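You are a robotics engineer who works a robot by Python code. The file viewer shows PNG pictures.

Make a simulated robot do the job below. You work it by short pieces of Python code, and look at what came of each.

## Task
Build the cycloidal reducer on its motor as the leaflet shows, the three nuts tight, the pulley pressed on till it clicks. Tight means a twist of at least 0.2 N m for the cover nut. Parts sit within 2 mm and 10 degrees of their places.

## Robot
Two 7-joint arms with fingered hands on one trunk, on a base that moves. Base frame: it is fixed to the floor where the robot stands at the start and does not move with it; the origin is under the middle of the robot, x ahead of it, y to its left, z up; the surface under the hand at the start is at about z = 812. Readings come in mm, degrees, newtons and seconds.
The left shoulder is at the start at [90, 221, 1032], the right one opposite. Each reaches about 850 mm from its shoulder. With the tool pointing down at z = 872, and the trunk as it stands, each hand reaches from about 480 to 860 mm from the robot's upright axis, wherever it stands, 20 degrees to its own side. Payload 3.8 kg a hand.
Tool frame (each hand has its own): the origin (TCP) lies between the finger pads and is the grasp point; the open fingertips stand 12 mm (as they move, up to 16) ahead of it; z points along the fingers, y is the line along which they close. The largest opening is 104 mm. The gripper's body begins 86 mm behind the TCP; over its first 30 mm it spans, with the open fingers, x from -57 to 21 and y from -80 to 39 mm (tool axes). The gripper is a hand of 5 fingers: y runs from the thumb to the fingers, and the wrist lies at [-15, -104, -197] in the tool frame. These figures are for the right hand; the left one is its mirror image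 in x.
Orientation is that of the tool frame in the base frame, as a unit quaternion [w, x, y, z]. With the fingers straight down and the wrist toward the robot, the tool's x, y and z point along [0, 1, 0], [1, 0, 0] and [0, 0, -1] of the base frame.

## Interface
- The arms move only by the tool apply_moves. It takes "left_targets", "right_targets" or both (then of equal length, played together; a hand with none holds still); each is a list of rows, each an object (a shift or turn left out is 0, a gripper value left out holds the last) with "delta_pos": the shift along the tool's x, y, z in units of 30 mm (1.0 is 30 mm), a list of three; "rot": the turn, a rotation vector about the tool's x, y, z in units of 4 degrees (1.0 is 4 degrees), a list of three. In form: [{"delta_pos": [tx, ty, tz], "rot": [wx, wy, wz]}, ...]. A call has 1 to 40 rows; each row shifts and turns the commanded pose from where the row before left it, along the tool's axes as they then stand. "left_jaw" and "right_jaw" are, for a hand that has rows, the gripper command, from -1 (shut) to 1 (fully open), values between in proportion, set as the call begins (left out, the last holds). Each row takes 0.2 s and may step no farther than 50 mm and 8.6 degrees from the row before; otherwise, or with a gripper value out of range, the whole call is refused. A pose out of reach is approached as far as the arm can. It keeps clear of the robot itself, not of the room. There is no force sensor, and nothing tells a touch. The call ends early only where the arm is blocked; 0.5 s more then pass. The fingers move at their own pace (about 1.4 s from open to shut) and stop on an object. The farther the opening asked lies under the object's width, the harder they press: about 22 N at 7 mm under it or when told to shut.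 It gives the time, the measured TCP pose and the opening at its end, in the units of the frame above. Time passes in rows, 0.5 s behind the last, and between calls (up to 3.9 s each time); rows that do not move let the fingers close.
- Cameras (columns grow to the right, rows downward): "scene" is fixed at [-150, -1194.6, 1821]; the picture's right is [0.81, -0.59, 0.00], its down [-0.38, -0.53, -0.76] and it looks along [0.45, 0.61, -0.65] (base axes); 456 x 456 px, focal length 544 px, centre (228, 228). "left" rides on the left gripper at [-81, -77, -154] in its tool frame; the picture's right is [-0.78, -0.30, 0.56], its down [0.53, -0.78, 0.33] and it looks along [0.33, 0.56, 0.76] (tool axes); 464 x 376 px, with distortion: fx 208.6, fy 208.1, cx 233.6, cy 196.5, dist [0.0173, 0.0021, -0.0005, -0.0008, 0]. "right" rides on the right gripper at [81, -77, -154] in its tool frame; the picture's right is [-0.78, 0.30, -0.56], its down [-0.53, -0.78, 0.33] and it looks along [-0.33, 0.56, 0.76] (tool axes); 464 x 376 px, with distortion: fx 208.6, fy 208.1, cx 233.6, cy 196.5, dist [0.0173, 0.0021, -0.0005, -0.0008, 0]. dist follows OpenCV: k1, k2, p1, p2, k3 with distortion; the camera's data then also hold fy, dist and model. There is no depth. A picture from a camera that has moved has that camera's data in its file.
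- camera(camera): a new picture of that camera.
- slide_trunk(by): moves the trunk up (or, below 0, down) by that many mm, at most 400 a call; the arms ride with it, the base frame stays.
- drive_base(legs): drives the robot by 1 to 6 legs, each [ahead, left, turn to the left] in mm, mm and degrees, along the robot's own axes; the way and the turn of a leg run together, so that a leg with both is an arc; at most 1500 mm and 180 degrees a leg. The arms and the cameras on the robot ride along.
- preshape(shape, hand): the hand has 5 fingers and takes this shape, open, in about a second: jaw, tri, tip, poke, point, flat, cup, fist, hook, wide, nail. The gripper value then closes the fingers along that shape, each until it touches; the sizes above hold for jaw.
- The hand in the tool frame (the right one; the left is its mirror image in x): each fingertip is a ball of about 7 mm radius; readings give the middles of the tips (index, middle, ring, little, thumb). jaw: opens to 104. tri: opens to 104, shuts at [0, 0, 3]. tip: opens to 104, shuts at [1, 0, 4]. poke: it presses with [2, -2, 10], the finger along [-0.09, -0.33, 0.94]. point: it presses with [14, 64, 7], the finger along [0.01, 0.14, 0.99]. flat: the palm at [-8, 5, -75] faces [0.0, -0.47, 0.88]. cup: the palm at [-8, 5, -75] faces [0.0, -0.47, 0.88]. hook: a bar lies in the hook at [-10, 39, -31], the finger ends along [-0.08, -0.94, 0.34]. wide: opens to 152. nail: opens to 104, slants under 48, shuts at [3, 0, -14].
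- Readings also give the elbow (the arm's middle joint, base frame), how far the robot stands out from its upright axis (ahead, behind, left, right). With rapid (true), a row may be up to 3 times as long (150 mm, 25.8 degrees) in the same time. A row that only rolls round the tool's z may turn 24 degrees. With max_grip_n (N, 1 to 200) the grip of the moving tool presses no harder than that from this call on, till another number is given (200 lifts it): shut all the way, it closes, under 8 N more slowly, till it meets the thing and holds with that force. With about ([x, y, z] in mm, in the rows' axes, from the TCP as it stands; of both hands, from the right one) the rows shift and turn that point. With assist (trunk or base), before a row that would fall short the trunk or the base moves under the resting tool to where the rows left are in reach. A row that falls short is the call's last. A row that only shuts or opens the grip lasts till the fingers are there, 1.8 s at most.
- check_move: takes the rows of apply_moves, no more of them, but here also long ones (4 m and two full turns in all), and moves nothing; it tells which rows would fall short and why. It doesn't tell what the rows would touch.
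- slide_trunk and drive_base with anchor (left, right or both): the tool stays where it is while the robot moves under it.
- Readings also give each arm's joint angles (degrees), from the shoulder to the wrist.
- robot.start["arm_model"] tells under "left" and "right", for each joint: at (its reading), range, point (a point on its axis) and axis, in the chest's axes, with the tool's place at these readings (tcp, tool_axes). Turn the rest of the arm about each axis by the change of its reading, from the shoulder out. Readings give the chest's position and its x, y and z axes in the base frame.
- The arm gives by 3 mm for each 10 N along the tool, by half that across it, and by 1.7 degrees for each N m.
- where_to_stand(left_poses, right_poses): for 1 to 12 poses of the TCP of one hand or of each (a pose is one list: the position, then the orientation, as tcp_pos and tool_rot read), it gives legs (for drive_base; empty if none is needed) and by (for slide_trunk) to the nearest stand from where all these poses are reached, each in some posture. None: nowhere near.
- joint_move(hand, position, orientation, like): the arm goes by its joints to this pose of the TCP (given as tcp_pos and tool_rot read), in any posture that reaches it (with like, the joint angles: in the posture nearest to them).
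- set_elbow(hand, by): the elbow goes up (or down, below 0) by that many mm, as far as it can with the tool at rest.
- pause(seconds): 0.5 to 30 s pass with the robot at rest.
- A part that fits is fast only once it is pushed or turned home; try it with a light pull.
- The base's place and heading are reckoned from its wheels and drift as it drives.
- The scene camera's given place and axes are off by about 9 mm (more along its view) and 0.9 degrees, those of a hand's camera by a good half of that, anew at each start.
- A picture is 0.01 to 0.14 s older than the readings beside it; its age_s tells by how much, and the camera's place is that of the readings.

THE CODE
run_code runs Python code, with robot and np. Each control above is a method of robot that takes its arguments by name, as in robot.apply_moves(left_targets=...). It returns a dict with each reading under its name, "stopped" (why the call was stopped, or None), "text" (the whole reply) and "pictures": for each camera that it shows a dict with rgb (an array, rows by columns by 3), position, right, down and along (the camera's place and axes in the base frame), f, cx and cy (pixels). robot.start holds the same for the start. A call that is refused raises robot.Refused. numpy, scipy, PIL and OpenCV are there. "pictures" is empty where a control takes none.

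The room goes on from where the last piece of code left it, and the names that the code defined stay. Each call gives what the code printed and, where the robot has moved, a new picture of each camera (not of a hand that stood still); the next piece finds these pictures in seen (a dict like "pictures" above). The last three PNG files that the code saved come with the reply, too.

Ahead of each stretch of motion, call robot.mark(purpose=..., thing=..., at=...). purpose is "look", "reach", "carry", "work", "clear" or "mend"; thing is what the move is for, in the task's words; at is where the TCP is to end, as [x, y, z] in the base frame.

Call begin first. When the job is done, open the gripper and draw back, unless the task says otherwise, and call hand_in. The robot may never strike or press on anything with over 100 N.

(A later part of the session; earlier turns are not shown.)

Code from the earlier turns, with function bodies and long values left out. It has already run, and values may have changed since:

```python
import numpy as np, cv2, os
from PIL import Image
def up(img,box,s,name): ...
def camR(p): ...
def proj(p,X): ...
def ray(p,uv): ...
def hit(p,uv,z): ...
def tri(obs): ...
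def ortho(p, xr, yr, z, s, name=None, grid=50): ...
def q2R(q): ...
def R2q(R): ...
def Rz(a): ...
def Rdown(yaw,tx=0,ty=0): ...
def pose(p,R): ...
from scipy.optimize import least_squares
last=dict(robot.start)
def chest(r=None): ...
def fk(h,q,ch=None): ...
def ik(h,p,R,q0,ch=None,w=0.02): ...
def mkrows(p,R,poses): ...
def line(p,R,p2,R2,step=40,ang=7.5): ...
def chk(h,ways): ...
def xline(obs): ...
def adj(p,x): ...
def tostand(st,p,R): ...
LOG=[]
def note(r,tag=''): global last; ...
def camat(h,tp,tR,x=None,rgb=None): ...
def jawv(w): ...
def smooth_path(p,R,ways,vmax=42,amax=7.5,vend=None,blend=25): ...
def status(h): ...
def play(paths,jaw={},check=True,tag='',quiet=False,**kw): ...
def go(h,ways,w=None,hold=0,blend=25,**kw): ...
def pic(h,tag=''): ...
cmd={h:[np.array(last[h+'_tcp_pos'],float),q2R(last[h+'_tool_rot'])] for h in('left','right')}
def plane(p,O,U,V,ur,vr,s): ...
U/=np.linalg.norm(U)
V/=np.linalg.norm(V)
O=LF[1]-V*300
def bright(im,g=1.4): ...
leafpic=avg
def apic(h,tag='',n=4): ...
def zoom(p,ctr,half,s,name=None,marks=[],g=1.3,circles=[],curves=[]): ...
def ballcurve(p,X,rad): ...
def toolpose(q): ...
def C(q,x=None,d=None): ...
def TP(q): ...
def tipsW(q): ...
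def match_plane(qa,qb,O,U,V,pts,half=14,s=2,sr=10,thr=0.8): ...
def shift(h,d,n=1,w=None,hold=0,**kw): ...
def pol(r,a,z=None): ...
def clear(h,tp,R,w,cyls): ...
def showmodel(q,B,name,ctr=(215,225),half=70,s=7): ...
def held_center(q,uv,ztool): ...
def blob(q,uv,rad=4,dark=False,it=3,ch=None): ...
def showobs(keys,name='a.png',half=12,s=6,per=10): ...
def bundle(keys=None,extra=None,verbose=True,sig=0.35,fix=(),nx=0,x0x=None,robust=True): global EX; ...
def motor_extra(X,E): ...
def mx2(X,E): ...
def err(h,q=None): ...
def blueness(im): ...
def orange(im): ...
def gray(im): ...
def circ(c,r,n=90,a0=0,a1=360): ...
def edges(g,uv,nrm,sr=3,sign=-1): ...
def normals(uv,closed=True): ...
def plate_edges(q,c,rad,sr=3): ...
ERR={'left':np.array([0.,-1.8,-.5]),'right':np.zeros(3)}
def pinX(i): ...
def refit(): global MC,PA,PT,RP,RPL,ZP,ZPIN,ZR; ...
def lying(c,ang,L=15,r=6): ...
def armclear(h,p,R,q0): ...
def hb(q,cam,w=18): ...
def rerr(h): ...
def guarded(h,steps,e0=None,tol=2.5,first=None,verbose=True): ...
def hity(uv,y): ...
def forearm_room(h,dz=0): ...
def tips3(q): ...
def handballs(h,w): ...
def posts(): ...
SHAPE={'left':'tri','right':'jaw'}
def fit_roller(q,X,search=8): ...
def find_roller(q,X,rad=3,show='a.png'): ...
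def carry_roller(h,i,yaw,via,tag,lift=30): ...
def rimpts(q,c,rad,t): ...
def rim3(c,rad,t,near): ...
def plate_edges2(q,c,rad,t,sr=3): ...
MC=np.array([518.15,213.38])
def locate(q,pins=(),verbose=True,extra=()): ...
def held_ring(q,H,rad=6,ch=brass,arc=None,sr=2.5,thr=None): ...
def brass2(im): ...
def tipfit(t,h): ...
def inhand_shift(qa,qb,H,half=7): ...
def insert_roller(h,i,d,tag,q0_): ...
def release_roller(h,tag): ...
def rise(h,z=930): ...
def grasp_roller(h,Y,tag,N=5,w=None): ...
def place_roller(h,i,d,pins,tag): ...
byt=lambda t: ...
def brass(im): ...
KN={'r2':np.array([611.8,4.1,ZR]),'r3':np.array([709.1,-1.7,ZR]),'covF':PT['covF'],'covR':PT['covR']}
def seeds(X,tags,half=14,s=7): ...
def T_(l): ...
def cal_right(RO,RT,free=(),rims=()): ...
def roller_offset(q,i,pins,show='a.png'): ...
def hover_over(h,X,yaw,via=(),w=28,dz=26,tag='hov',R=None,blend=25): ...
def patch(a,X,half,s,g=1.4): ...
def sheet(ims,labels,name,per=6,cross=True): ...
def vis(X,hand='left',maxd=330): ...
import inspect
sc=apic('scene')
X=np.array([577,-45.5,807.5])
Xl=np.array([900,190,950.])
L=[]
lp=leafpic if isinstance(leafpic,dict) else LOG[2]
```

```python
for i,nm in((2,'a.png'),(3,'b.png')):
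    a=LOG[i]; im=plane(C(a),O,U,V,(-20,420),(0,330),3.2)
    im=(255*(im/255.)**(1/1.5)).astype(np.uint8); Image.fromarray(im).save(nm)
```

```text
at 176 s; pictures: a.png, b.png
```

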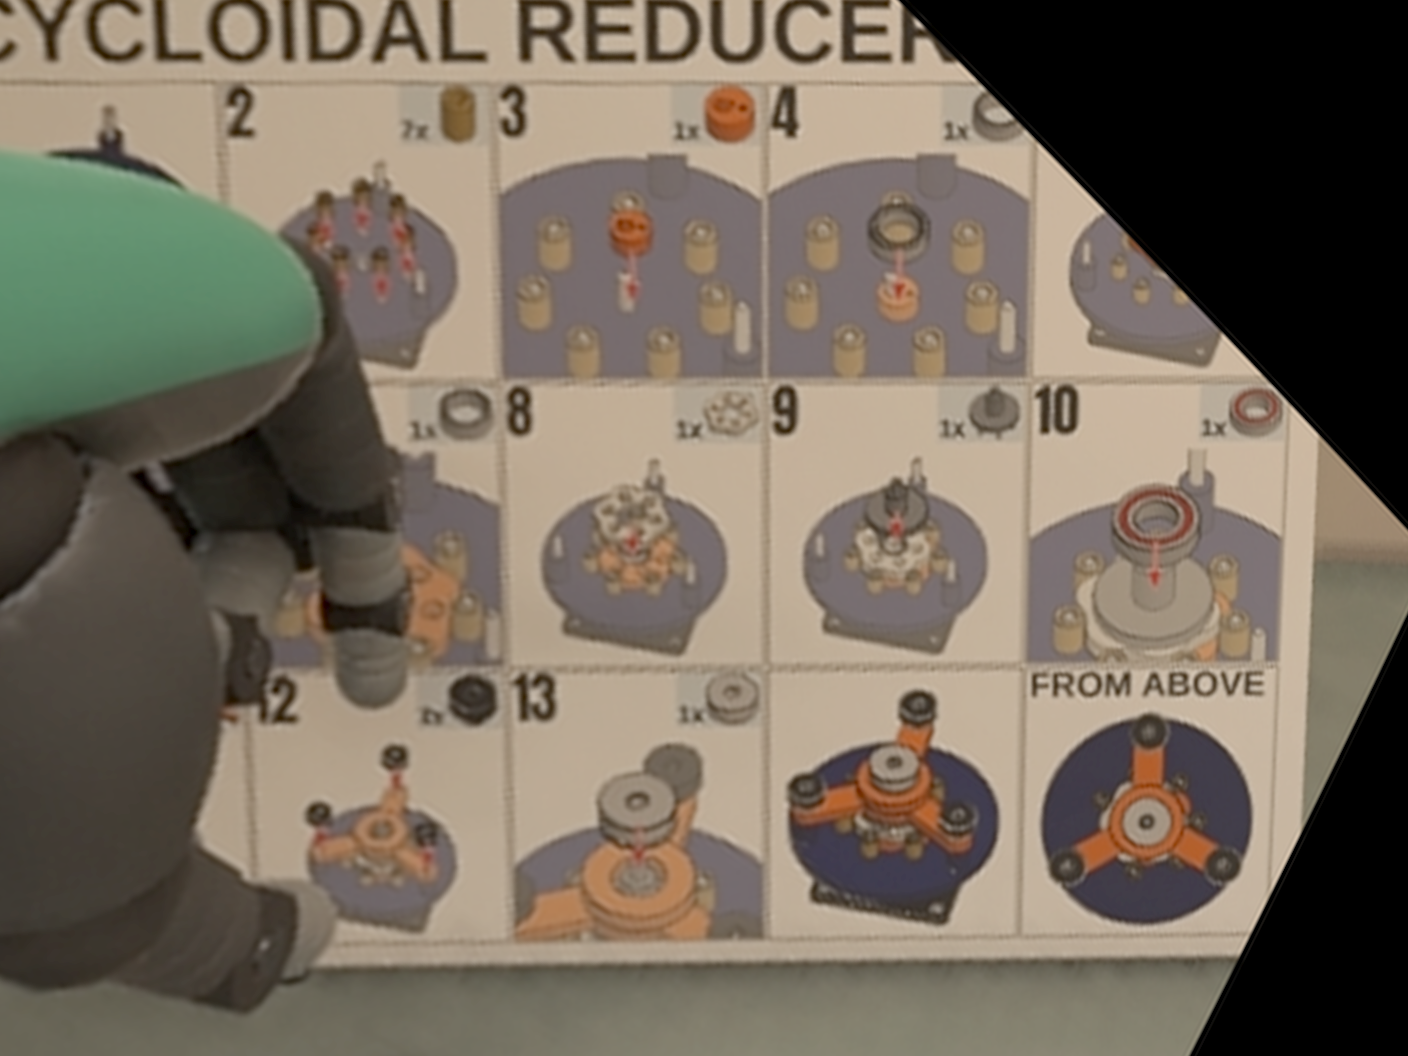

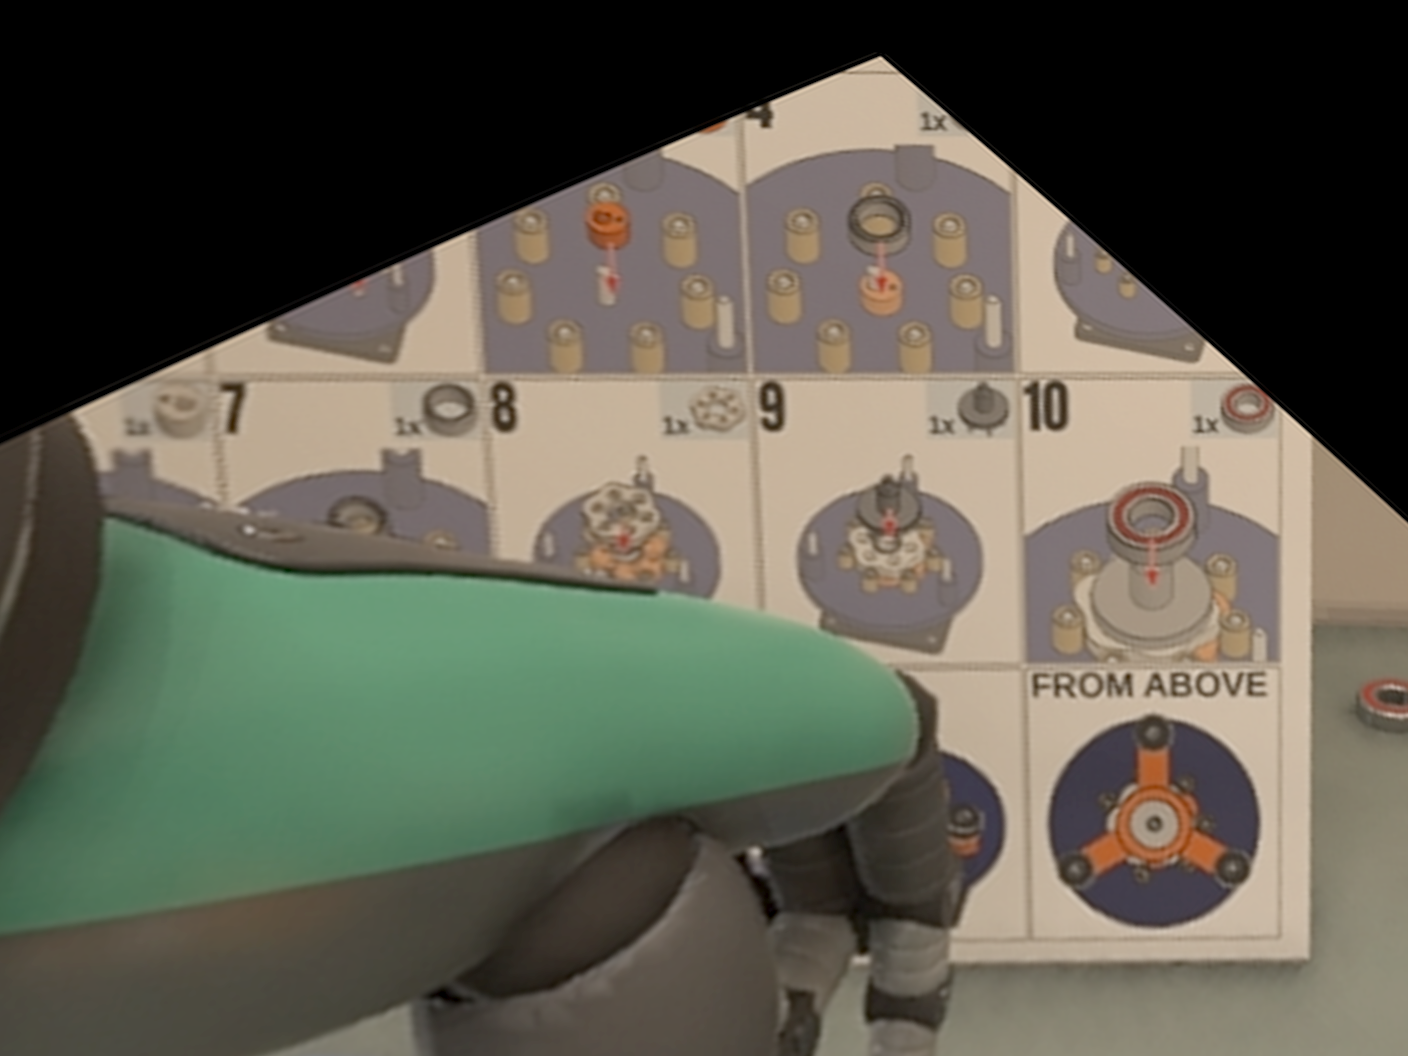

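```python
print(KN if 'KN' in globals() else None)
ims=[];lb=[]
for i in (26,27,28,31,34,35,36,37,38,39,40,41,42,43):
    a=LOG[i]; print(i,a['tag'],a['w'],a['tp'],a['tips'].tolist())
for i in (26,35,37,41):
    a=LOG[i]; ct=camat('left',np.zeros(3),np.eye(3)); uv=proj(ct,np.array([0,-5,-15.]))
    ims.append(zoom(a,uv,(70,55),5,g=1.9)); lb.append(a['tag']+' w%.0f'%a['w'])
sheet(ims,lb,'a.png',per=2,cross=False)
```

```text
{'r2': array([611.8,   4.1, 815.8]), 'r3': array([709.1,  -1.7, 815.8]), 'covF': array([754.77231878, 234.91844175, 808.84974042]), 'covR': array([666.69399304, 179.92104434, 808.84019193])}
26 n1 22.2 [559.6 188.8 930.4] [[-1.3, 17.6, -13.9], [8.3, -4.0, -46.4], [24.9, -6.5, -54.8], [36.1, -8.0, -62.1], [-2.2, -19.1, -15.2]]
27 n1b 22.2 [559.6 188.8 930.4] [[-1.3, 17.6, -13.9], [8.3, -4.0, -46.4], [24.9, -6.5, -54.8], [36.1, -8.0, -62.1], [-2.2, -19.1, -15.2]]
28 e1 25.1 [560.3 176.8 888.4] [[0.2, 20.2, 4.7], [8.3, -4.0, -46.4], [24.9, -6.5, -54.8], [37.2, -8.3, -61.9], [0.3, -20.9, 3.3]]
31 e4 10.8 [561.2 177.1 877.2] [[0.5, 13.9, 3.9], [7.8, -2.7, -54.6], [25.0, -6.2, -61.1], [35.9, -7.9, -67.3], [-0.5, -12.0, 3.0]]
34 n2 24.4 [648.4  76.7 815.5] [[-1.8, 19.6, -13.9], [8.8, -4.7, -46.5], [24.9, -6.9, -55.1], [36.0, -8.5, -61.0], [-2.5, -20.4, -15.1]]
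35 n3 24.5 [651.6  79.1 793.6] [[-3.3, 19.2, -14.3], [8.8, -4.7, -46.5], [24.9, -6.9, -55.1], [36.0, -8.5, -61.0], [-2.5, -20.4, -15.1]]
36 n4 7.2 [651.7  79.  793.5] [[-3.7, 8.5, -13.8], [9.6, -3.2, -53.2], [24.9, -7.3, -60.1], [36.0, -7.7, -67.9], [-2.3, -13.3, -14.9]]
37 n5 6.3 [651.2  80.  808. ] [[-3.7, 8.5, -13.8], [8.8, -2.3, -56.6], [24.9, -5.0, -64.0], [36.8, -6.7, -68.8], [-2.3, -13.3, -14.9]]
38 n6 6.3 [772.5  68.2 829.5] [[-3.7, 8.5, -13.8], [8.8, -2.3, -56.6], [24.9, -5.0, -64.0], [36.8, -6.7, -68.8], [-2.3, -13.3, -14.9]]
39 n7 6.5 [771.4  69.5 806.5] [[-3.7, 8.5, -13.8], [8.8, -2.3, -56.6], [24.9, -5.0, -64.0], [36.8, -6.7, -68.8], [-1.8, -11.9, -15.9]]
40 n8 6.5 [769.   69.4 804.4] [[-3.7, 8.5, -13.8], [8.8, -2.3, -56.6], [24.9, -5.0, -64.0], [36.8, -6.7, -68.8], [-1.8, -11.9, -15.9]]
41 n9 28.0 [768.1  68.  803.1] [[-1.4, 20.9, -13.1], [9.3, -4.2, -47.9], [25.5, -8.0, -56.0], [36.1, -7.6, -62.1], [-1.6, -22.1, -15.4]]
42 n10 28.0 [754.3  67.6 860.5] [[-1.4, 20.9, -13.1], [8.5, -4.3, -46.7], [25.3, -7.9, -55.3], [36.1, -7.6, -62.1], [-1.6, -22.1, -15.4]]
43 t1 29.6 [760.   69.2 843.5] [[-9.5, 22.0, 4.0], [9.0, 21.2, 4.3], [25.3, -7.9, -55.3], [36.1, -7.6, -62.1], [0.6, -23.4, 3.5]]
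at 176 s; pictures: a.png
```

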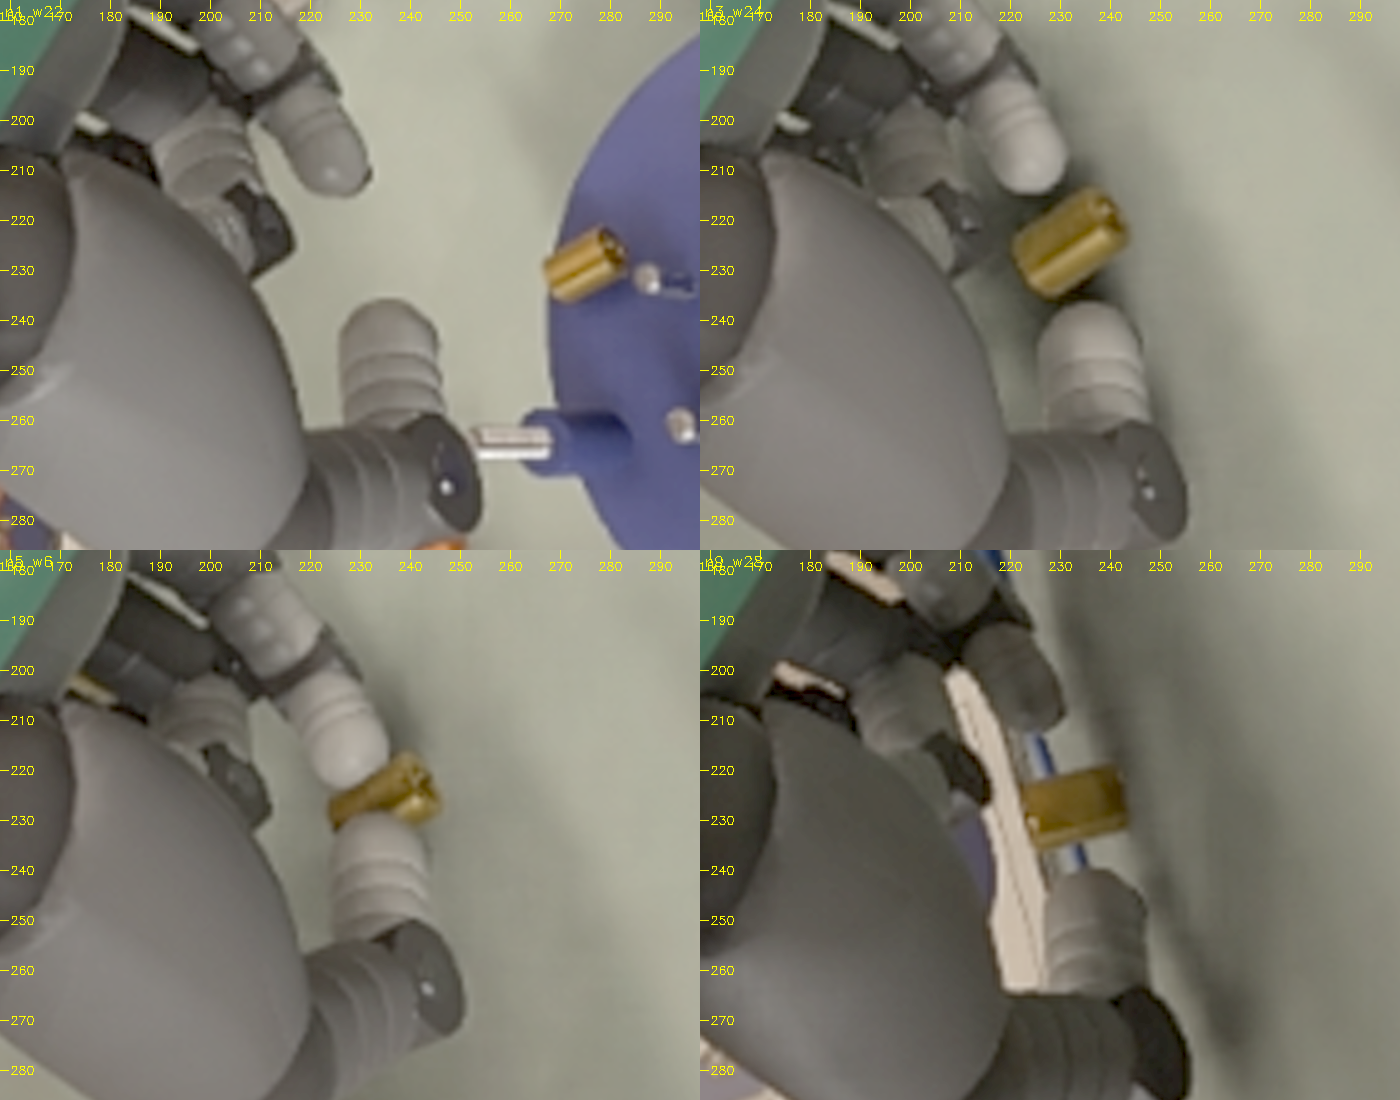

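```python
from scipy.spatial import ConvexHull
def cyl_sil(cam,c,r,z0,z1,n=72):
    """silhouette sample points of an upright cylinder: angles and heights"""
    v=np.array(c[:2])-cam['position'][:2]; a0=np.degrees(np.arctan2(v[1],v[0]))
    at=np.linspace(a0-80,a0+80,n//2); ab=np.linspace(a0+100,a0+260,n//2)
    return np.radians(np.r_[at,ab]),np.r_[np.ones(n//2),np.zeros(n//2)]
def cylpts(c,r,z0,z1,A,T): return np.c_[c[0]+r*np.cos(A),c[1]+r*np.sin(A),z0+(z1-z0)*T]
def fit_cyl(qs,c,r,z0,z1,ch,sr=2.5,fix=(),sign=-1,it=3,sd=.7):
    x=np.r_[c[:2],r,z1,np.zeros(2*len(qs))]; x0=x.copy()
    for k in range(it):
        E=[]
        for j,q in enumerate(qs):
            cam=C(q); cc=x[:2]+x[4+2*j:6+2*j]; A,T=cyl_sil(cam,cc,x[2],z0,x[3]); uv=proj(cam,cylpts(cc,x[2],z0,x[3],A,T))
            n=np.vstack([normals(uv[T==1],False),normals(uv[T==0],False)]); n*=np.sign(np.sum(n*(uv-uv.mean(0)),1))[:,None]
            e,s_=edges(ch(q['rgb']),uv,n,sr,sign); ok=s_>0.3*np.percentile(s_,75); E.append((cam,A[ok],T[ok],e[ok],n[ok]))
        def f(x):
            o=[np.sum((proj(cam,cylpts(x[:2]+x[4+2*j:6+2*j],x[2],z0,x[3],A,T))-e)*n,1)/.3 for j,(cam,A,T,e,n) in enumerate(E)]
            return np.r_[np.concatenate(o),x[4:]/sd,[(x[i]-x0[i])*100 for i in fix]]
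        s=least_squares(f,x,loss='soft_l1'); x=s.x
    return x,np.median(np.abs(s.fun))*.3
qs=[LOG[i] for i in(54,53,52,12,13)]
x,res=fit_cyl(qs,(577,-45.5),7.7,800,807.5,orange); print(x.round(2),res)
ims=[zoom(q,np.r_[x[:2],804],16,12,circles=[(np.r_[x[:2]+x[4+2*j:6+2*j],x[3]],x[2]),(np.r_[x[:2]+x[4+2*j:6+2*j],800],x[2])]) for j,q in enumerate(qs)]
sheet(ims,[q['tag'] for q in qs],'a.png',per=3,cross=False)
L=vis(np.array([577,-110,812.]),'right',400)[:2]+vis(np.array([577,-110,812.]),'left',400)[:2]
sheet([ortho(C(a),(480,700),(-200,20),812,2.5,None,50) for a in L],[a['tag'] for a in L],'b.png',per=2,cross=False)
```

```text
[ 5.8071e+02 -4.6990e+01  8.0300e+00  8.0034e+02 -6.6000e-01  2.6000e-01
 -5.8000e-01  9.3000e-01 -5.8000e-01  1.0400e+00  3.4900e+00 -4.8300e+00
  3.9100e+00 -4.9900e+00] 0.1857014268225188
at 176 s; pictures: a.png, b.png
```

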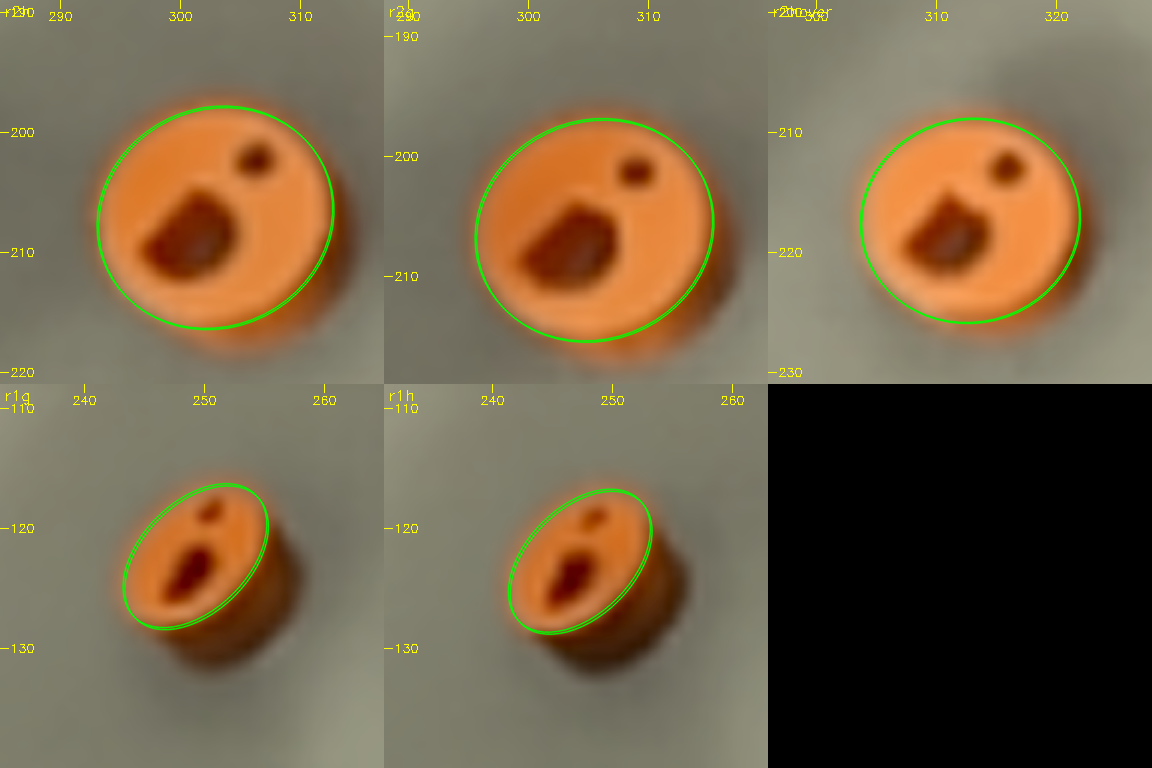

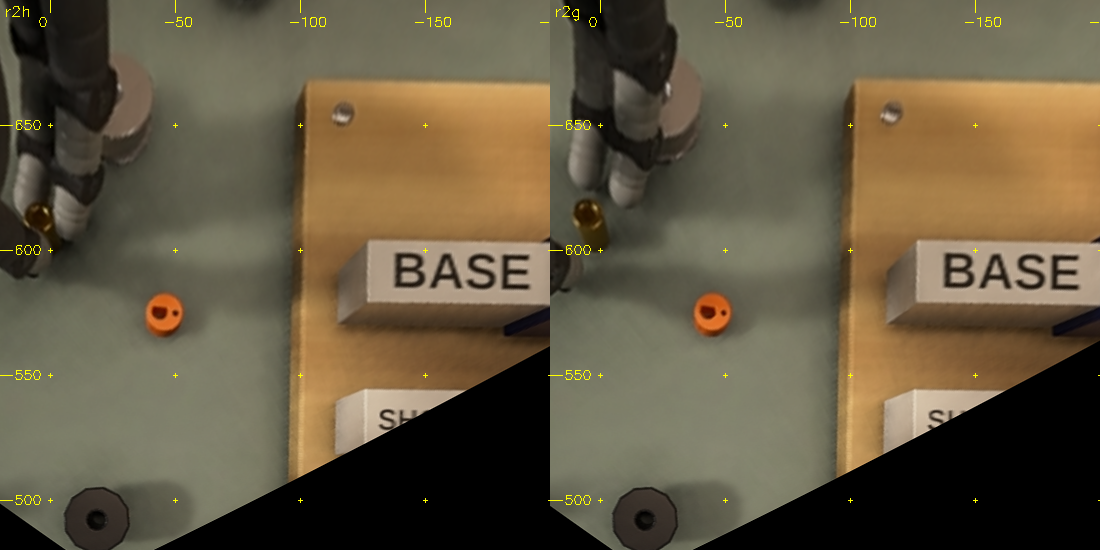

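```python
def orn(im): im=im.astype(float); return (im[...,0]-im[...,1])/(im[...,0]+im[...,1]+25)
x,res=fit_cyl(qs,(577,-45.5),7.7,800,807.5,orn); print(x.round(2),res)
ims=[zoom(q,np.r_[x[:2],804],16,12,circles=[(np.r_[x[:2]+x[4+2*j:6+2*j],x[3]],x[2]),(np.r_[x[:2]+x[4+2*j:6+2*j],800],x[2])]) for j,q in enumerate(qs)]
sheet(ims,[q['tag'] for q in qs],'a.png',per=3,cross=False)
def wblob(im,mask):
    w=np.clip(im,0,None)*mask; yy,xx=np.mgrid[:im.shape[0],:im.shape[1]]; return np.array([(w*xx).sum(),(w*yy).sum()])/w.sum()
def cam_model(v,s,half,blur,RC=7.5):
    # v: centre x,y, lobe angle, ecc, hole r, flat dist, marker dist, marker r ; picture up=+x left=+y
    n=int(2*half*s); g=(half-(np.arange(n)+.5)/s); X,Y=np.meshgrid(g,g,indexing='ij')
    a=np.radians(v[2]); l=np.array([np.cos(a),np.sin(a)]); fl=np.array([np.cos(a+v[8]),np.sin(a+v[8])])
    hx,hy=v[0]-v[3]*l[0],v[1]-v[3]*l[1]; st=lambda d:np.clip(d*s+.5,0,1)
    disc=st(v[9]-np.hypot(X-v[0],Y-v[1]))
    hole=st(np.minimum(v[4]-np.hypot(X-hx,Y-hy),v[5]-((X-hx)*fl[0]+(Y-hy)*fl[1])))
    mk=st(v[7]-np.hypot(X-v[0]-v[6]*l[0],Y-v[1]-v[6]*l[1]))
    return [cv2.GaussianBlur(m.astype(np.float32),(0,0),blur*s) for m in(disc,hole,mk)]
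for q in qs[:3]+[LOG[69]]:
    Xc=np.r_[x[:2],x[3]]; s=5; half=11
    im=ortho(C(q),(Xc[0]-half,Xc[0]+half),(Xc[1]-half,Xc[1]+half),Xc[2],s,None,0).astype(float); ok=im.sum(2)>20
    ok=cv2.erode(ok.astype(np.uint8),np.ones((15,15)))>0
    g=im[...,0]
    def f(v):
        d,h_,m=cam_model(v,s,half,v[10]); A=np.c_[np.ones(ok.sum()),d[ok],(h_+m)[ok]]
        co=np.linalg.lstsq(A,g[ok],rcond=None)[0]; return A@co-g[ok]
    r=least_squares(f,[0,0,-95,2,3.2,1.9,4.5,1.2,np.pi/2,7.6,.5],diff_step=1e-3,x_scale=[1,1,10,1,1,1,1,1,.2,1,.3],loss='soft_l1',f_scale=8)
    v=r.x; print(q['tag'],v.round(2),'flat normal',(v[2]+np.degrees(v[8])).round(1))
```

```text
[ 5.7884e+02 -4.6530e+01  8.3600e+00  8.0347e+02 -4.0000e-02  1.1000e-01
 -2.0000e-02  7.1000e-01  3.4000e-01  7.7000e-01 -2.0000e-01 -7.7000e-01
 -5.0000e-02 -1.2500e+00] 0.2561746759297594
r2h [-7.000e-02  1.100e-01 -9.389e+01  1.950e+00  3.220e+00  2.170e+00
  4.780e+00  1.350e+00  1.520e+00  7.750e+00  5.800e-01] flat normal -6.6
r2g [-9.000e-02  7.400e-01 -9.279e+01  1.860e+00  3.080e+00  3.490e+00
  4.770e+00  1.220e+00  8.600e-01  7.720e+00  6.100e-01] flat normal -43.3
r2hover [  0.29   0.86 -92.43   1.99   2.98   4.26   4.79   1.36  -0.55   7.65
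   0.65] flat normal -124.0
r3hover [ -2.5    0.3  -81.95   2.54   2.99  19.24   0.55   7.86   2.62   7.65
   0.67] flat normal 68.4
at 176 s; pictures: a.png
```

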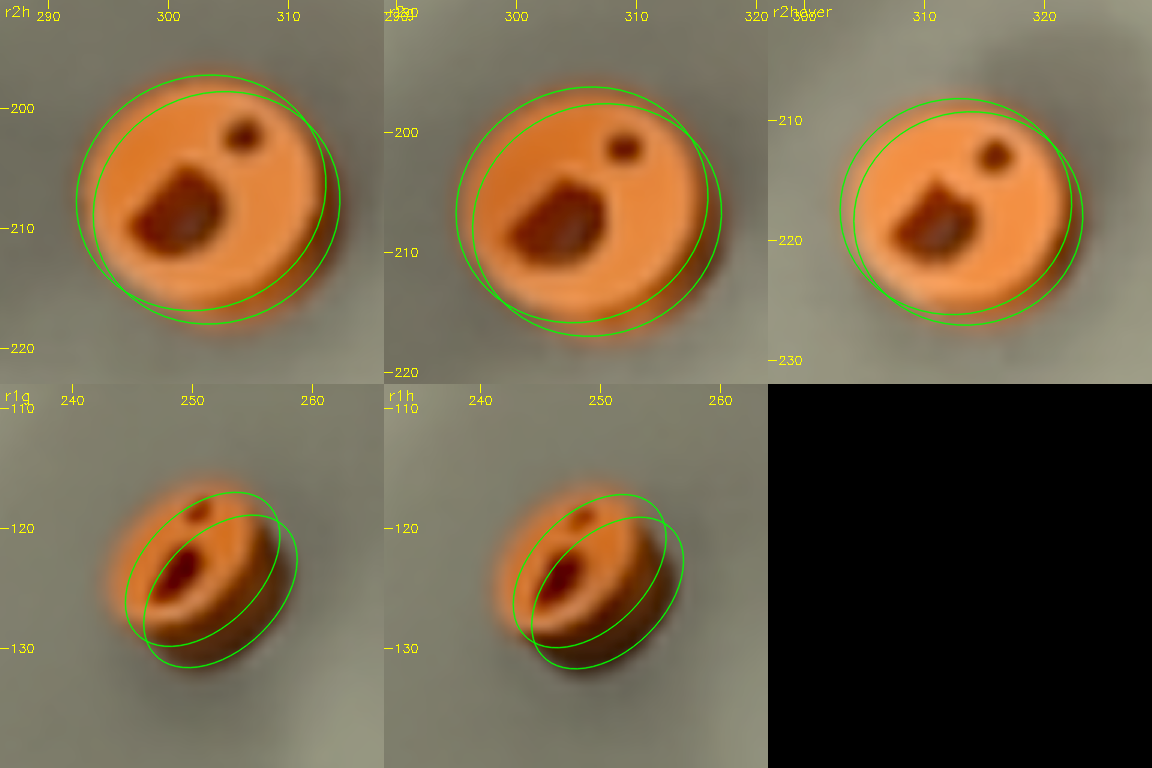

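```python
CAM1=np.array([577.3,-45.7,807.])
NP={'left':np.array([-2.2,-.5,-14.5]),'right':np.array([2.2,-.5,-14.5])}
h='right'; R=Rdown(9)
tgt=np.r_[(CAM1-R@NP[h])[:2],835]-ERR[h]
robot.mark(purpose='reach',thing='orange cam',at=[float(v) for v in np.r_[tgt[:2],793.5]])
r=go(h,rise(h,935)+[(np.r_[tgt[0]-15,60,935],Rdown(18)),(np.r_[tgt[:2],885],R),(tgt,R,25)],w=40,hold=0,blend=35)
r=robot.preshape(shape='nail',hand=h); note(r); SHAPE[h]='nail'; status(h); print(last['right_fingertips'])
q=apic(h,'c1hov',6)
zoom(q,CAM1,40,10,'a.png',circles=[(CAM1,7.5)])
```

```text
right tcp [579.2 -48.2 837.4] err [3.1 1.1 2.4] roterr [0.32 0.03 0.08] w 36.1 elbow [443.8, -408.9, 1062.2] q [ 113   39  -97  119 -124   80  -95]
right tcp [579.3 -48.1 837.7] err [3.2 1.2 2.7] roterr [0.4  0.11 0.08] w 97.9 elbow [443.8, -408.9, 1062.2] q [ 113   39  -97  119 -124   80  -95]
[[0.7, 58.5, 2.8], [-8.5, -3.6, -44.8], [-25.0, -7.6, -55.6], [-35.8, -8.0, -62.6], [-0.1, -58.8, 2.3]]
at 180 s; pictures: scene, right, a.png
```

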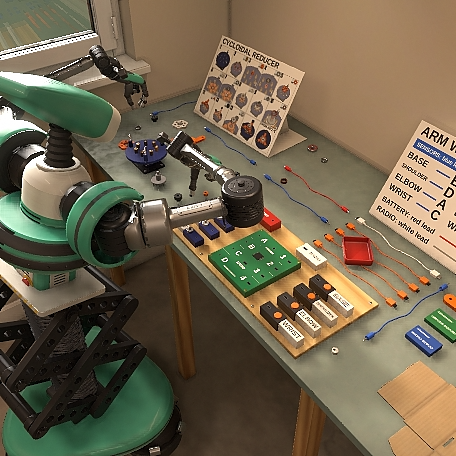

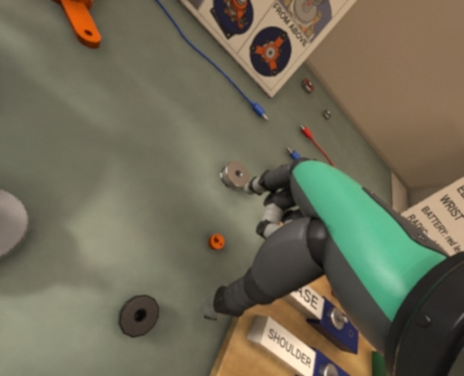

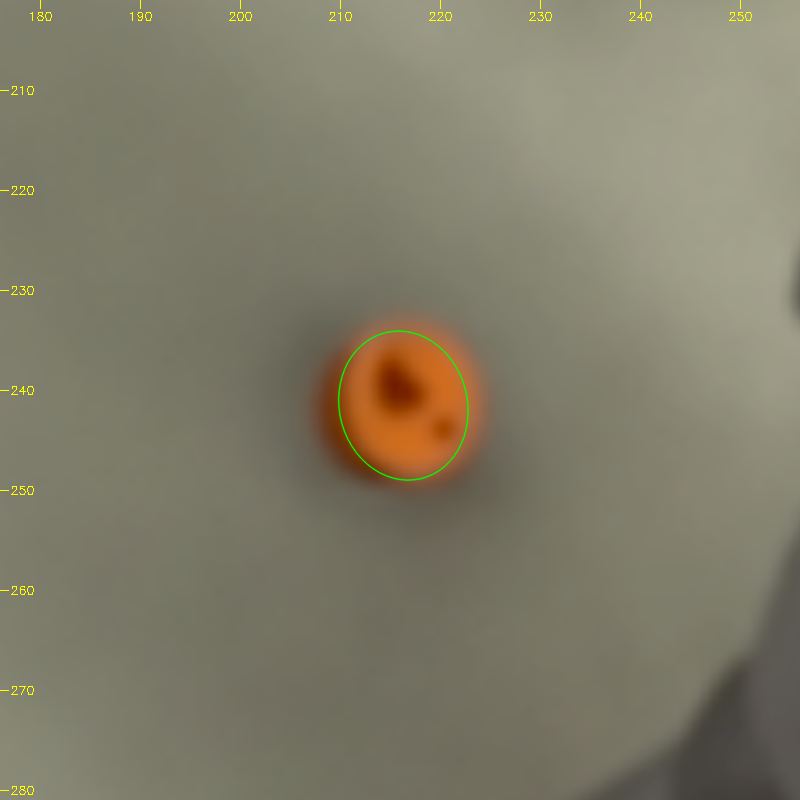

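```python
def rayfield(cam,u0,v0,w,hh,ss):
    u=u0-.5+(np.arange(w*ss)+.5)/ss; v=v0-.5+(np.arange(hh*ss)+.5)/ss; Uu,Vv=np.meshgrid(u,v)
    x0=(Uu-cam['cx'])/cam['f']; y0=(Vv-cam['cy'])/cam['fy']; x,y=x0.copy(),y0.copy(); k1,k2,p1,p2,k3=cam['dist']
    for _ in range(5):
        r2=x*x+y*y; f=1+k1*r2+k2*r2*r2
        x,y=(x0-2*p1*x*y-p2*(r2+2*x*x))/f,(y0-p1*(r2+2*y*y)-2*p2*x*y)/f
    D=np.stack([x,y,np.ones_like(x)],-1)@camR(cam); return D/np.linalg.norm(D,axis=-1,keepdims=True)
class View:
    def __init__(s,q,X,rad,ss=3):
        s.q=q; s.cam=C(q); s.ss=ss; uv=proj(s.cam,X); s.o=s.cam['position']; s.px=np.linalg.norm(s.o-X)/208.6
        k=int(rad/s.px*1.25)+3; s.u0=max(0,int(uv[0])-k); s.v0=max(0,int(uv[1])-k)
        s.w=min(464,int(uv[0])+k+1)-s.u0; s.h=min(376,int(uv[1])+k+1)-s.v0
        s.D=rayfield(s.cam,s.u0,s.v0,s.w,s.h,ss); s.im=q['rgb'][s.v0:s.v0+s.h,s.u0:s.u0+s.w].astype(float)
    def on(s,z,c=None,n=None):
        if n is None: t=(z-s.o[2])/s.D[...,2]
        else: t=((np.r_[c[:2],z]-s.o)@n)/(s.D@n)
        return s.o[0]+t*s.D[...,0],s.o[1]+t*s.D[...,1]
    def st(s,d): return np.clip(d/(s.px/s.ss*1.5)+.5,0,1).astype(np.float32)
    def down(s,m,b): return cv2.resize(cv2.GaussianBlur(m.astype(np.float32),(0,0),max(b,.2)*s.ss),(s.w,s.h),interpolation=cv2.INTER_AREA)
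    def cyl(s,c,r,z0,z1):
        ax,ay=s.on(z0); bx,by=s.on(z1); dx,dy=bx-ax,by-ay
        t=np.clip(((c[0]-ax)*dx+(c[1]-ay)*dy)/(dx*dx+dy*dy+1e-9),0,1)
        return s.st(r-np.hypot(ax+t*dx-c[0],ay+t*dy-c[1]))
    def ball(s,X,r):
        d=X-s.o; t=s.D@d; return s.st(r-np.sqrt(np.maximum(d@d-t*t,0)))
    def fingers(s,grow=1.):
        q=s.q; tp,R=TP(q); m=np.zeros(s.D.shape[:2],np.float32)
        for X,r in fingercaps(q['tips']): m=np.maximum(m,s.ball(tp+R@X,r+grow))
        return s.down(m,.3)>.1
def fingercaps(t):
    out=[]; nail=t[4][2]<-8
    for i in(0,1,4):
        if t[i][2]<-30: continue
        if i==4: d=np.array([0,-23,-9.]) if nail else np.array([0,-10,-23.]); r0,r1=8.3,9.5
        else: d=np.array([0,15,-13.]) if nail else np.array([0,11,-18.]); r0,r1=7.2,8.5
        for k in np.linspace(0,1,5): out.append((np.array(t[i])+d*k,r0+(r1-r0)*k))
    return out
def lum(im): return im@np.array([.299,.587,.114])
def linfit(V,masks,ok,b,chs):
    A=np.stack([V.down(m,b)[ok] for m in masks]+[np.ones(ok.sum())],1); out=[]
    for g in chs: out.append(A@np.linalg.lstsq(A,g[ok],rcond=None)[0]-g[ok])
    return np.concatenate(out)
def cam_masks(V,c,a,z,H=7):
    X,Y=V.on(z); a=np.radians(a); l=np.array([np.cos(a),np.sin(a)]); fl=np.array([-l[1],l[0]])*CAMSIDE
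    hx,hy=c[0]-2*l[0],c[1]-2*l[1]; top=V.st(7.5-np.hypot(X-c[0],Y-c[1]))
    hole=V.st(np.minimum(3.15-np.hypot(X-hx,Y-hy),2.1-((X-hx)*fl[0]+(Y-hy)*fl[1])))
    mk=V.st(1.25-np.hypot(X-c[0]-4.65*l[0],Y-c[1]-4.65*l[1]))
    side=V.cyl(c,7.5,z-H,z)*(1-top)
    return [top,hole,mk,side,top*(X-c[0])/7,top*(Y-c[1])/7]
CAMSIDE=1
def fit_cam(q,X,a,name=None,rmax=9.5,chs=None):
    V=View(q,X,12); occ=V.fingers(); v=np.r_[X[:2],a,.6]
    for it in range(2):
        ok=(V.down(V.cyl(v[:2],rmax,X[2]-7,X[2]),.3)>.5)&~occ
        cs=[lum(V.im),V.im[...,0]] if chs is None else [c(V.im) for c in chs]
        r=least_squares(lambda v:linfit(V,cam_masks(V,v[:2],v[2],X[2]),ok,v[3],cs),v,x_scale=[1,1,15,.3],diff_step=None,jac=lambda v:numjac(lambda v:linfit(V,cam_masks(V,v[:2],v[2],X[2]),ok,v[3],cs),v,[.1,.1,1.5,.05]),loss='soft_l1',f_scale=5,max_nfev=25); v=r.x
    c=np.r_[v[:2],X[2]]; l=np.array([np.cos(np.radians(v[2])),np.sin(np.radians(v[2])),0])
    if name: zoom(q,c,22,18,name,circles=[(c,7.5),(c-2*l,3.15),(c+4.65*l,1.25)],g=1.5)
    return c,v[2],v[3],np.median(np.abs(r.fun))
def numjac(f,v,st):
    return np.stack([(f(v+np.eye(len(v))[i]*st[i])-f(v-np.eye(len(v))[i]*st[i]))/(2*st[i]) for i in range(len(v))],1)
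for a in qs[:3]: print(a['tag'],fit_cam(a,CAM1,-93))
print(fit_cam(q,CAM1,-93,'a.png'))
```

```text
r2h (array([577.25626462, -46.1452512 , 807.        ]), np.float64(-94.35005077243), np.float64(0.5061899757585093), np.float64(4.622580326380728))
r2g (array([577.41374409, -45.46930728, 807.        ]), np.float64(-95.49057303923918), np.float64(0.4682246292807628), np.float64(5.19046423279347))
r2hover (array([577.90450702, -45.48620448, 807.        ]), np.float64(-94.67335210126427), np.float64(0.5764031120352261), np.float64(5.292772953420169))
(array([578.43413963, -46.16435326, 807.        ]), np.float64(-97.55628248018182), np.float64(1.256064396663161), np.float64(3.7737119417945024))
at 180 s; pictures: a.png
```

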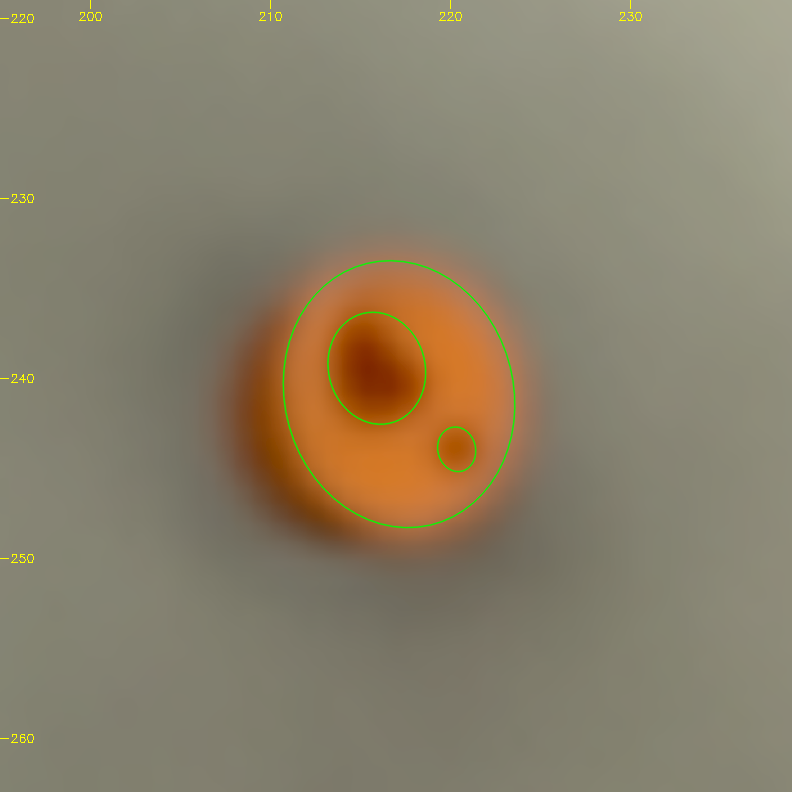

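```python
Y=np.array([578.3,-46.1,807.]); R=cmd[h][1]; e=err(h)
tgt=np.r_[(Y-R@NP[h])[:2],797.5]-e
p0=cmd[h][0]
path=[(p0+(tgt-p0)*k,R) for k in(.05,.15,.35,.6,.8,.93,1,1)]
r=play({h:path},jaw={h:26},check=False)
q=apic(h,'c1g',6); c,a,b,res=fit_cam(q,Y,-95,'a.png'); tp,Rm=TP(q); t=q['tips']
mid=tp+Rm@((t[0]+t[4])/2); print(c.round(2),a,b,res,'tips',t[0],t[4],'mid',mid.round(2),'cam in tool',(Rm.T@(c-tp)).round(2))
zoom(q,c,45,9,'b.png',marks=tipsW(q),g=1.6);
```

```text
right tcp [579.1 -47.4 796.4] err [2.3 2.2 1.5] roterr [ 0.41 -0.05  0.08] w 27.1 elbow [445.5, -407.3, 1045.4] q [ 111   38 -101  118 -129   77  -92]
[578.03 -45.06 807.  ] -94.97282196644761 0.9872218345221434 3.5659988967911467 tips [  2.1  19.8 -14.2] [  1.7 -21.8 -15. ] mid [577.13 -46.5  811.16] cam in tool [  3.15   0.12 -10.43]
at 182 s; pictures: scene, right, a.png, b.png
```

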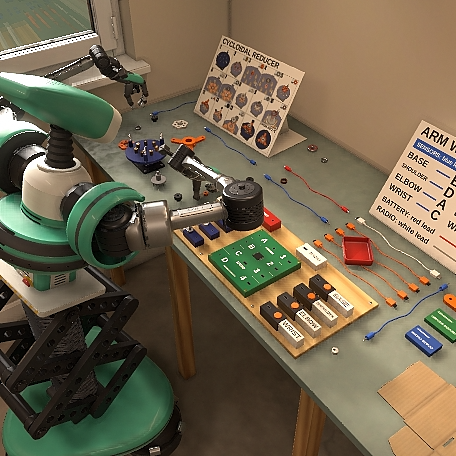

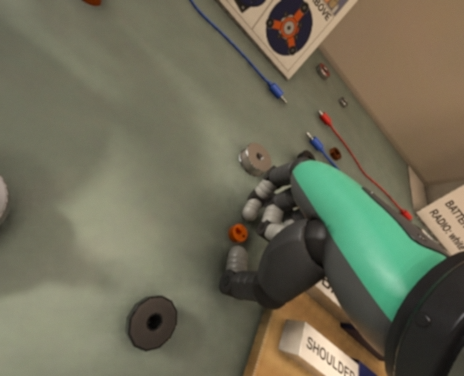

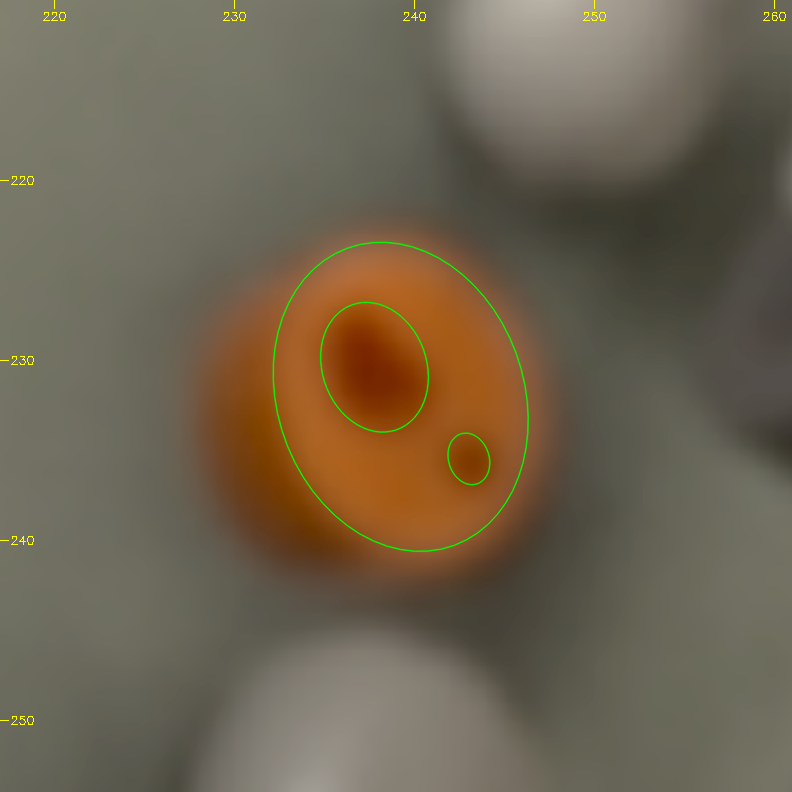

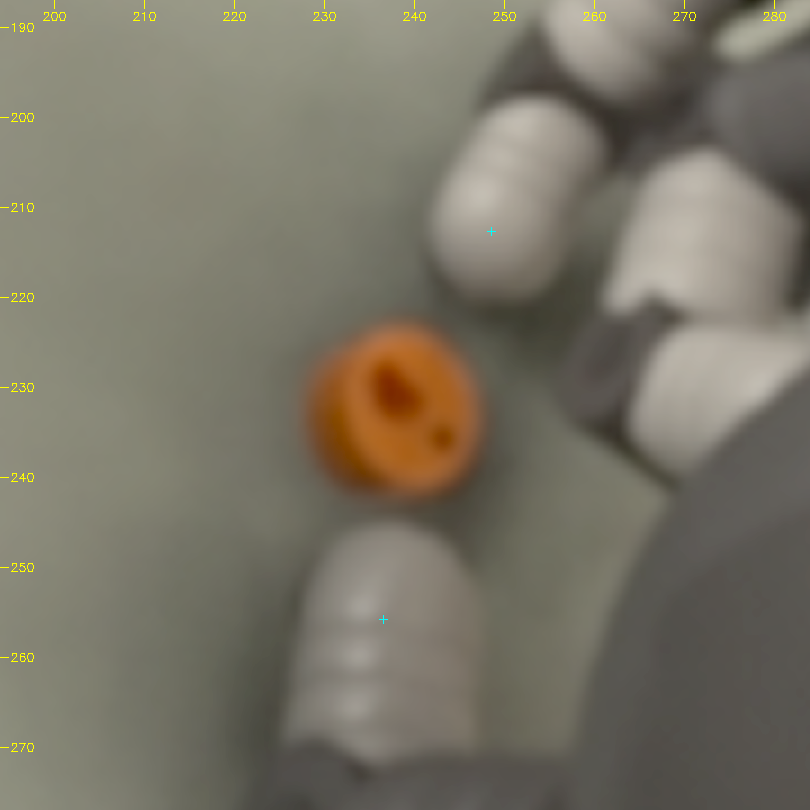

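```python
shift(h,(0,0,-3.2),n=1,hold=0,quiet=True); print(last['right_tcp_pos'],last['right_fingertips'])
shift(h,(0,0,0),w=0,hold=3,max_grip_n=5)
q=apic(h,'c1h',6); tp,Rm=TP(q); t=q['tips']; print(t[0],t[4],np.linalg.norm(t[0]-t[4]))
c,a,b,res=fit_cam(q,np.r_[c[:2],807],-95,'a.png'); print(c.round(2),a,b,res,'cam in tool',(Rm.T@(c-tp)).round(2))
zoom(q,c,45,9,'b.png',marks=tipsW(q),g=1.6);
```

```text
[578.2, -48.8, 793.2] [[2.1, 19.8, -14.2], [-8.8, -4.2, -47.1], [-25.1, -7.4, -54.3], [-36.2, -7.3, -61.0], [2.6, -21.4, -15.0]]
right tcp [578.4 -48.7 793.5] err [1.6 0.9 1.8] roterr [ 0.41 -0.05  0.08] w 10.1 elbow [449.2, -404.1, 1040.8] q [ 110   38 -101  118 -129   77  -91]
[  2.4  11.5 -13.6] [  2.7 -13.2 -14.7] 24.72630178575033
[577.04 -44.77 807.  ] -100.39762602294596 0.8765877895854715 3.6506226395935037 cam in tool [  3.83   0.35 -13.27]
at 185 s; pictures: scene, right, a.png, b.png
```

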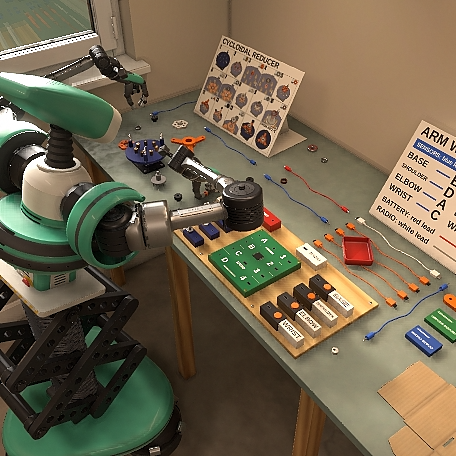

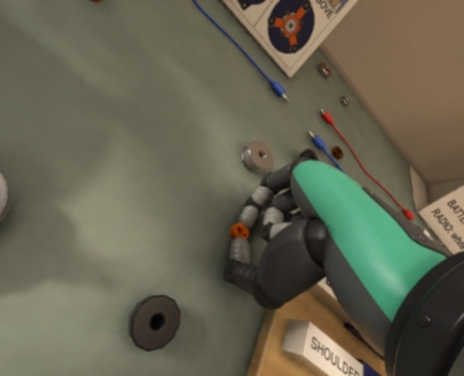

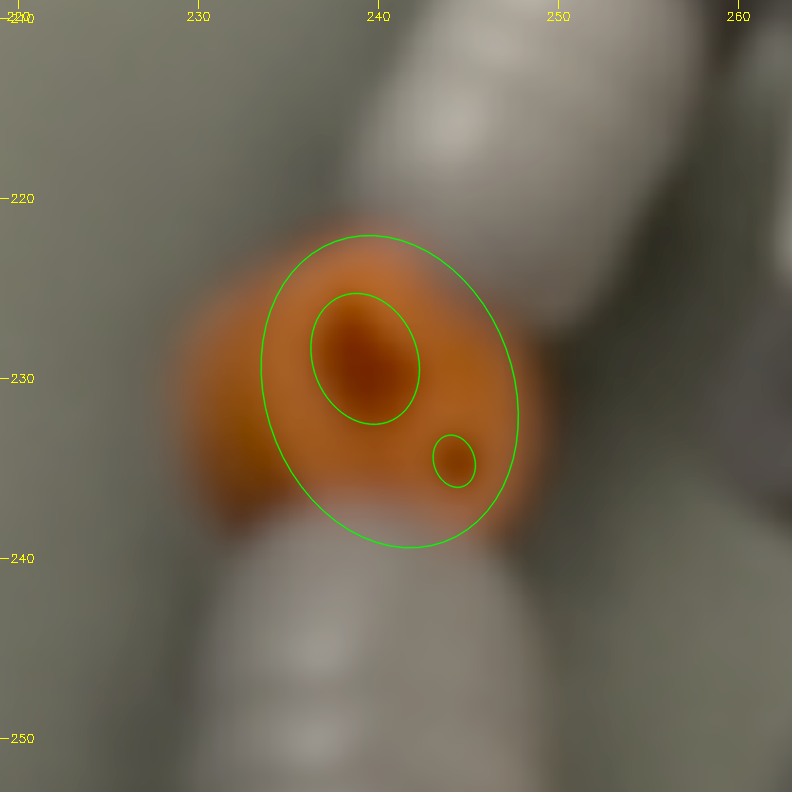

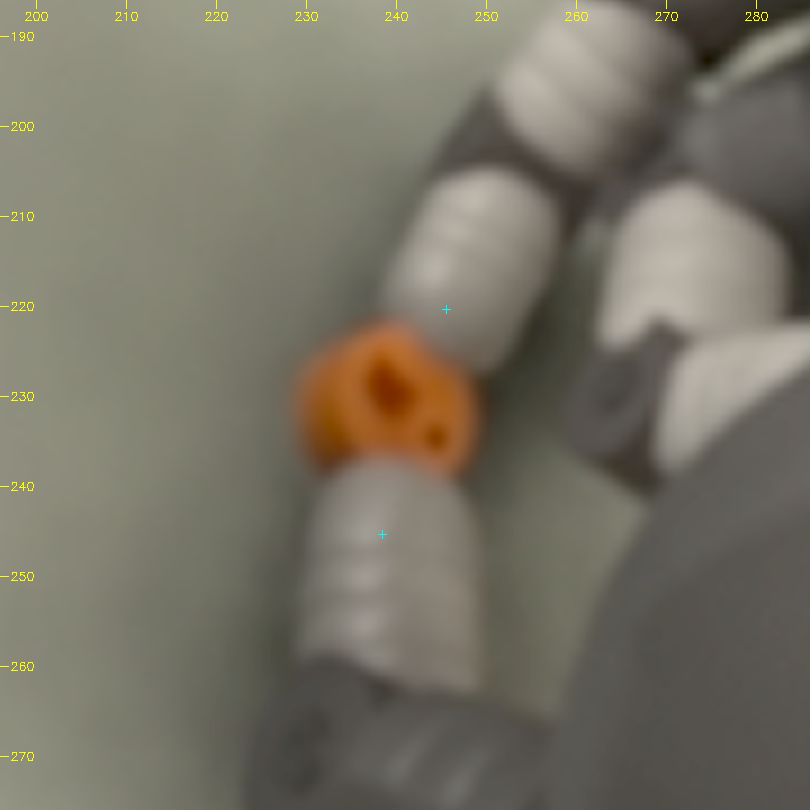

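```python
HC=Rm.T@(c-tp); qh=q
robot.mark(purpose='carry',thing='orange cam',at=[float(MC[0]),float(MC[1]),858.])
shift(h,(0,0,32),n=4)
q=apic(h,'c1up',8); tp,Rm=TP(q); t=q['tips']; print(t[0],t[4],np.linalg.norm(t[0]-t[4]))
c,a,b,res=fit_cam(q,tp+Rm@HC,-100,'a.png'); print(c.round(2),a,b,res,'cam in tool',(Rm.T@(c-tp)).round(2))
zoom(q,c,45,9,'b.png',marks=tipsW(q),g=1.6);
```

```text
right tcp [578.6 -48.6 823.8] err [1.8 1.  0.1] roterr [0.4  0.11 0.08] w 9.6 elbow [447.4, -407.7, 1054.9] q [ 113   39  -99  119 -125   79  -94]
[  2.7  11.8 -12.9] [  1.9 -14.5 -14.8] 26.380674744971934
[577.58 -44.68 836.87] -99.20568570635996 0.8924968692909315 5.957972258762034 cam in tool [  3.85   0.49 -13.27]
at 186 s; pictures: scene, right, a.png, b.png
```

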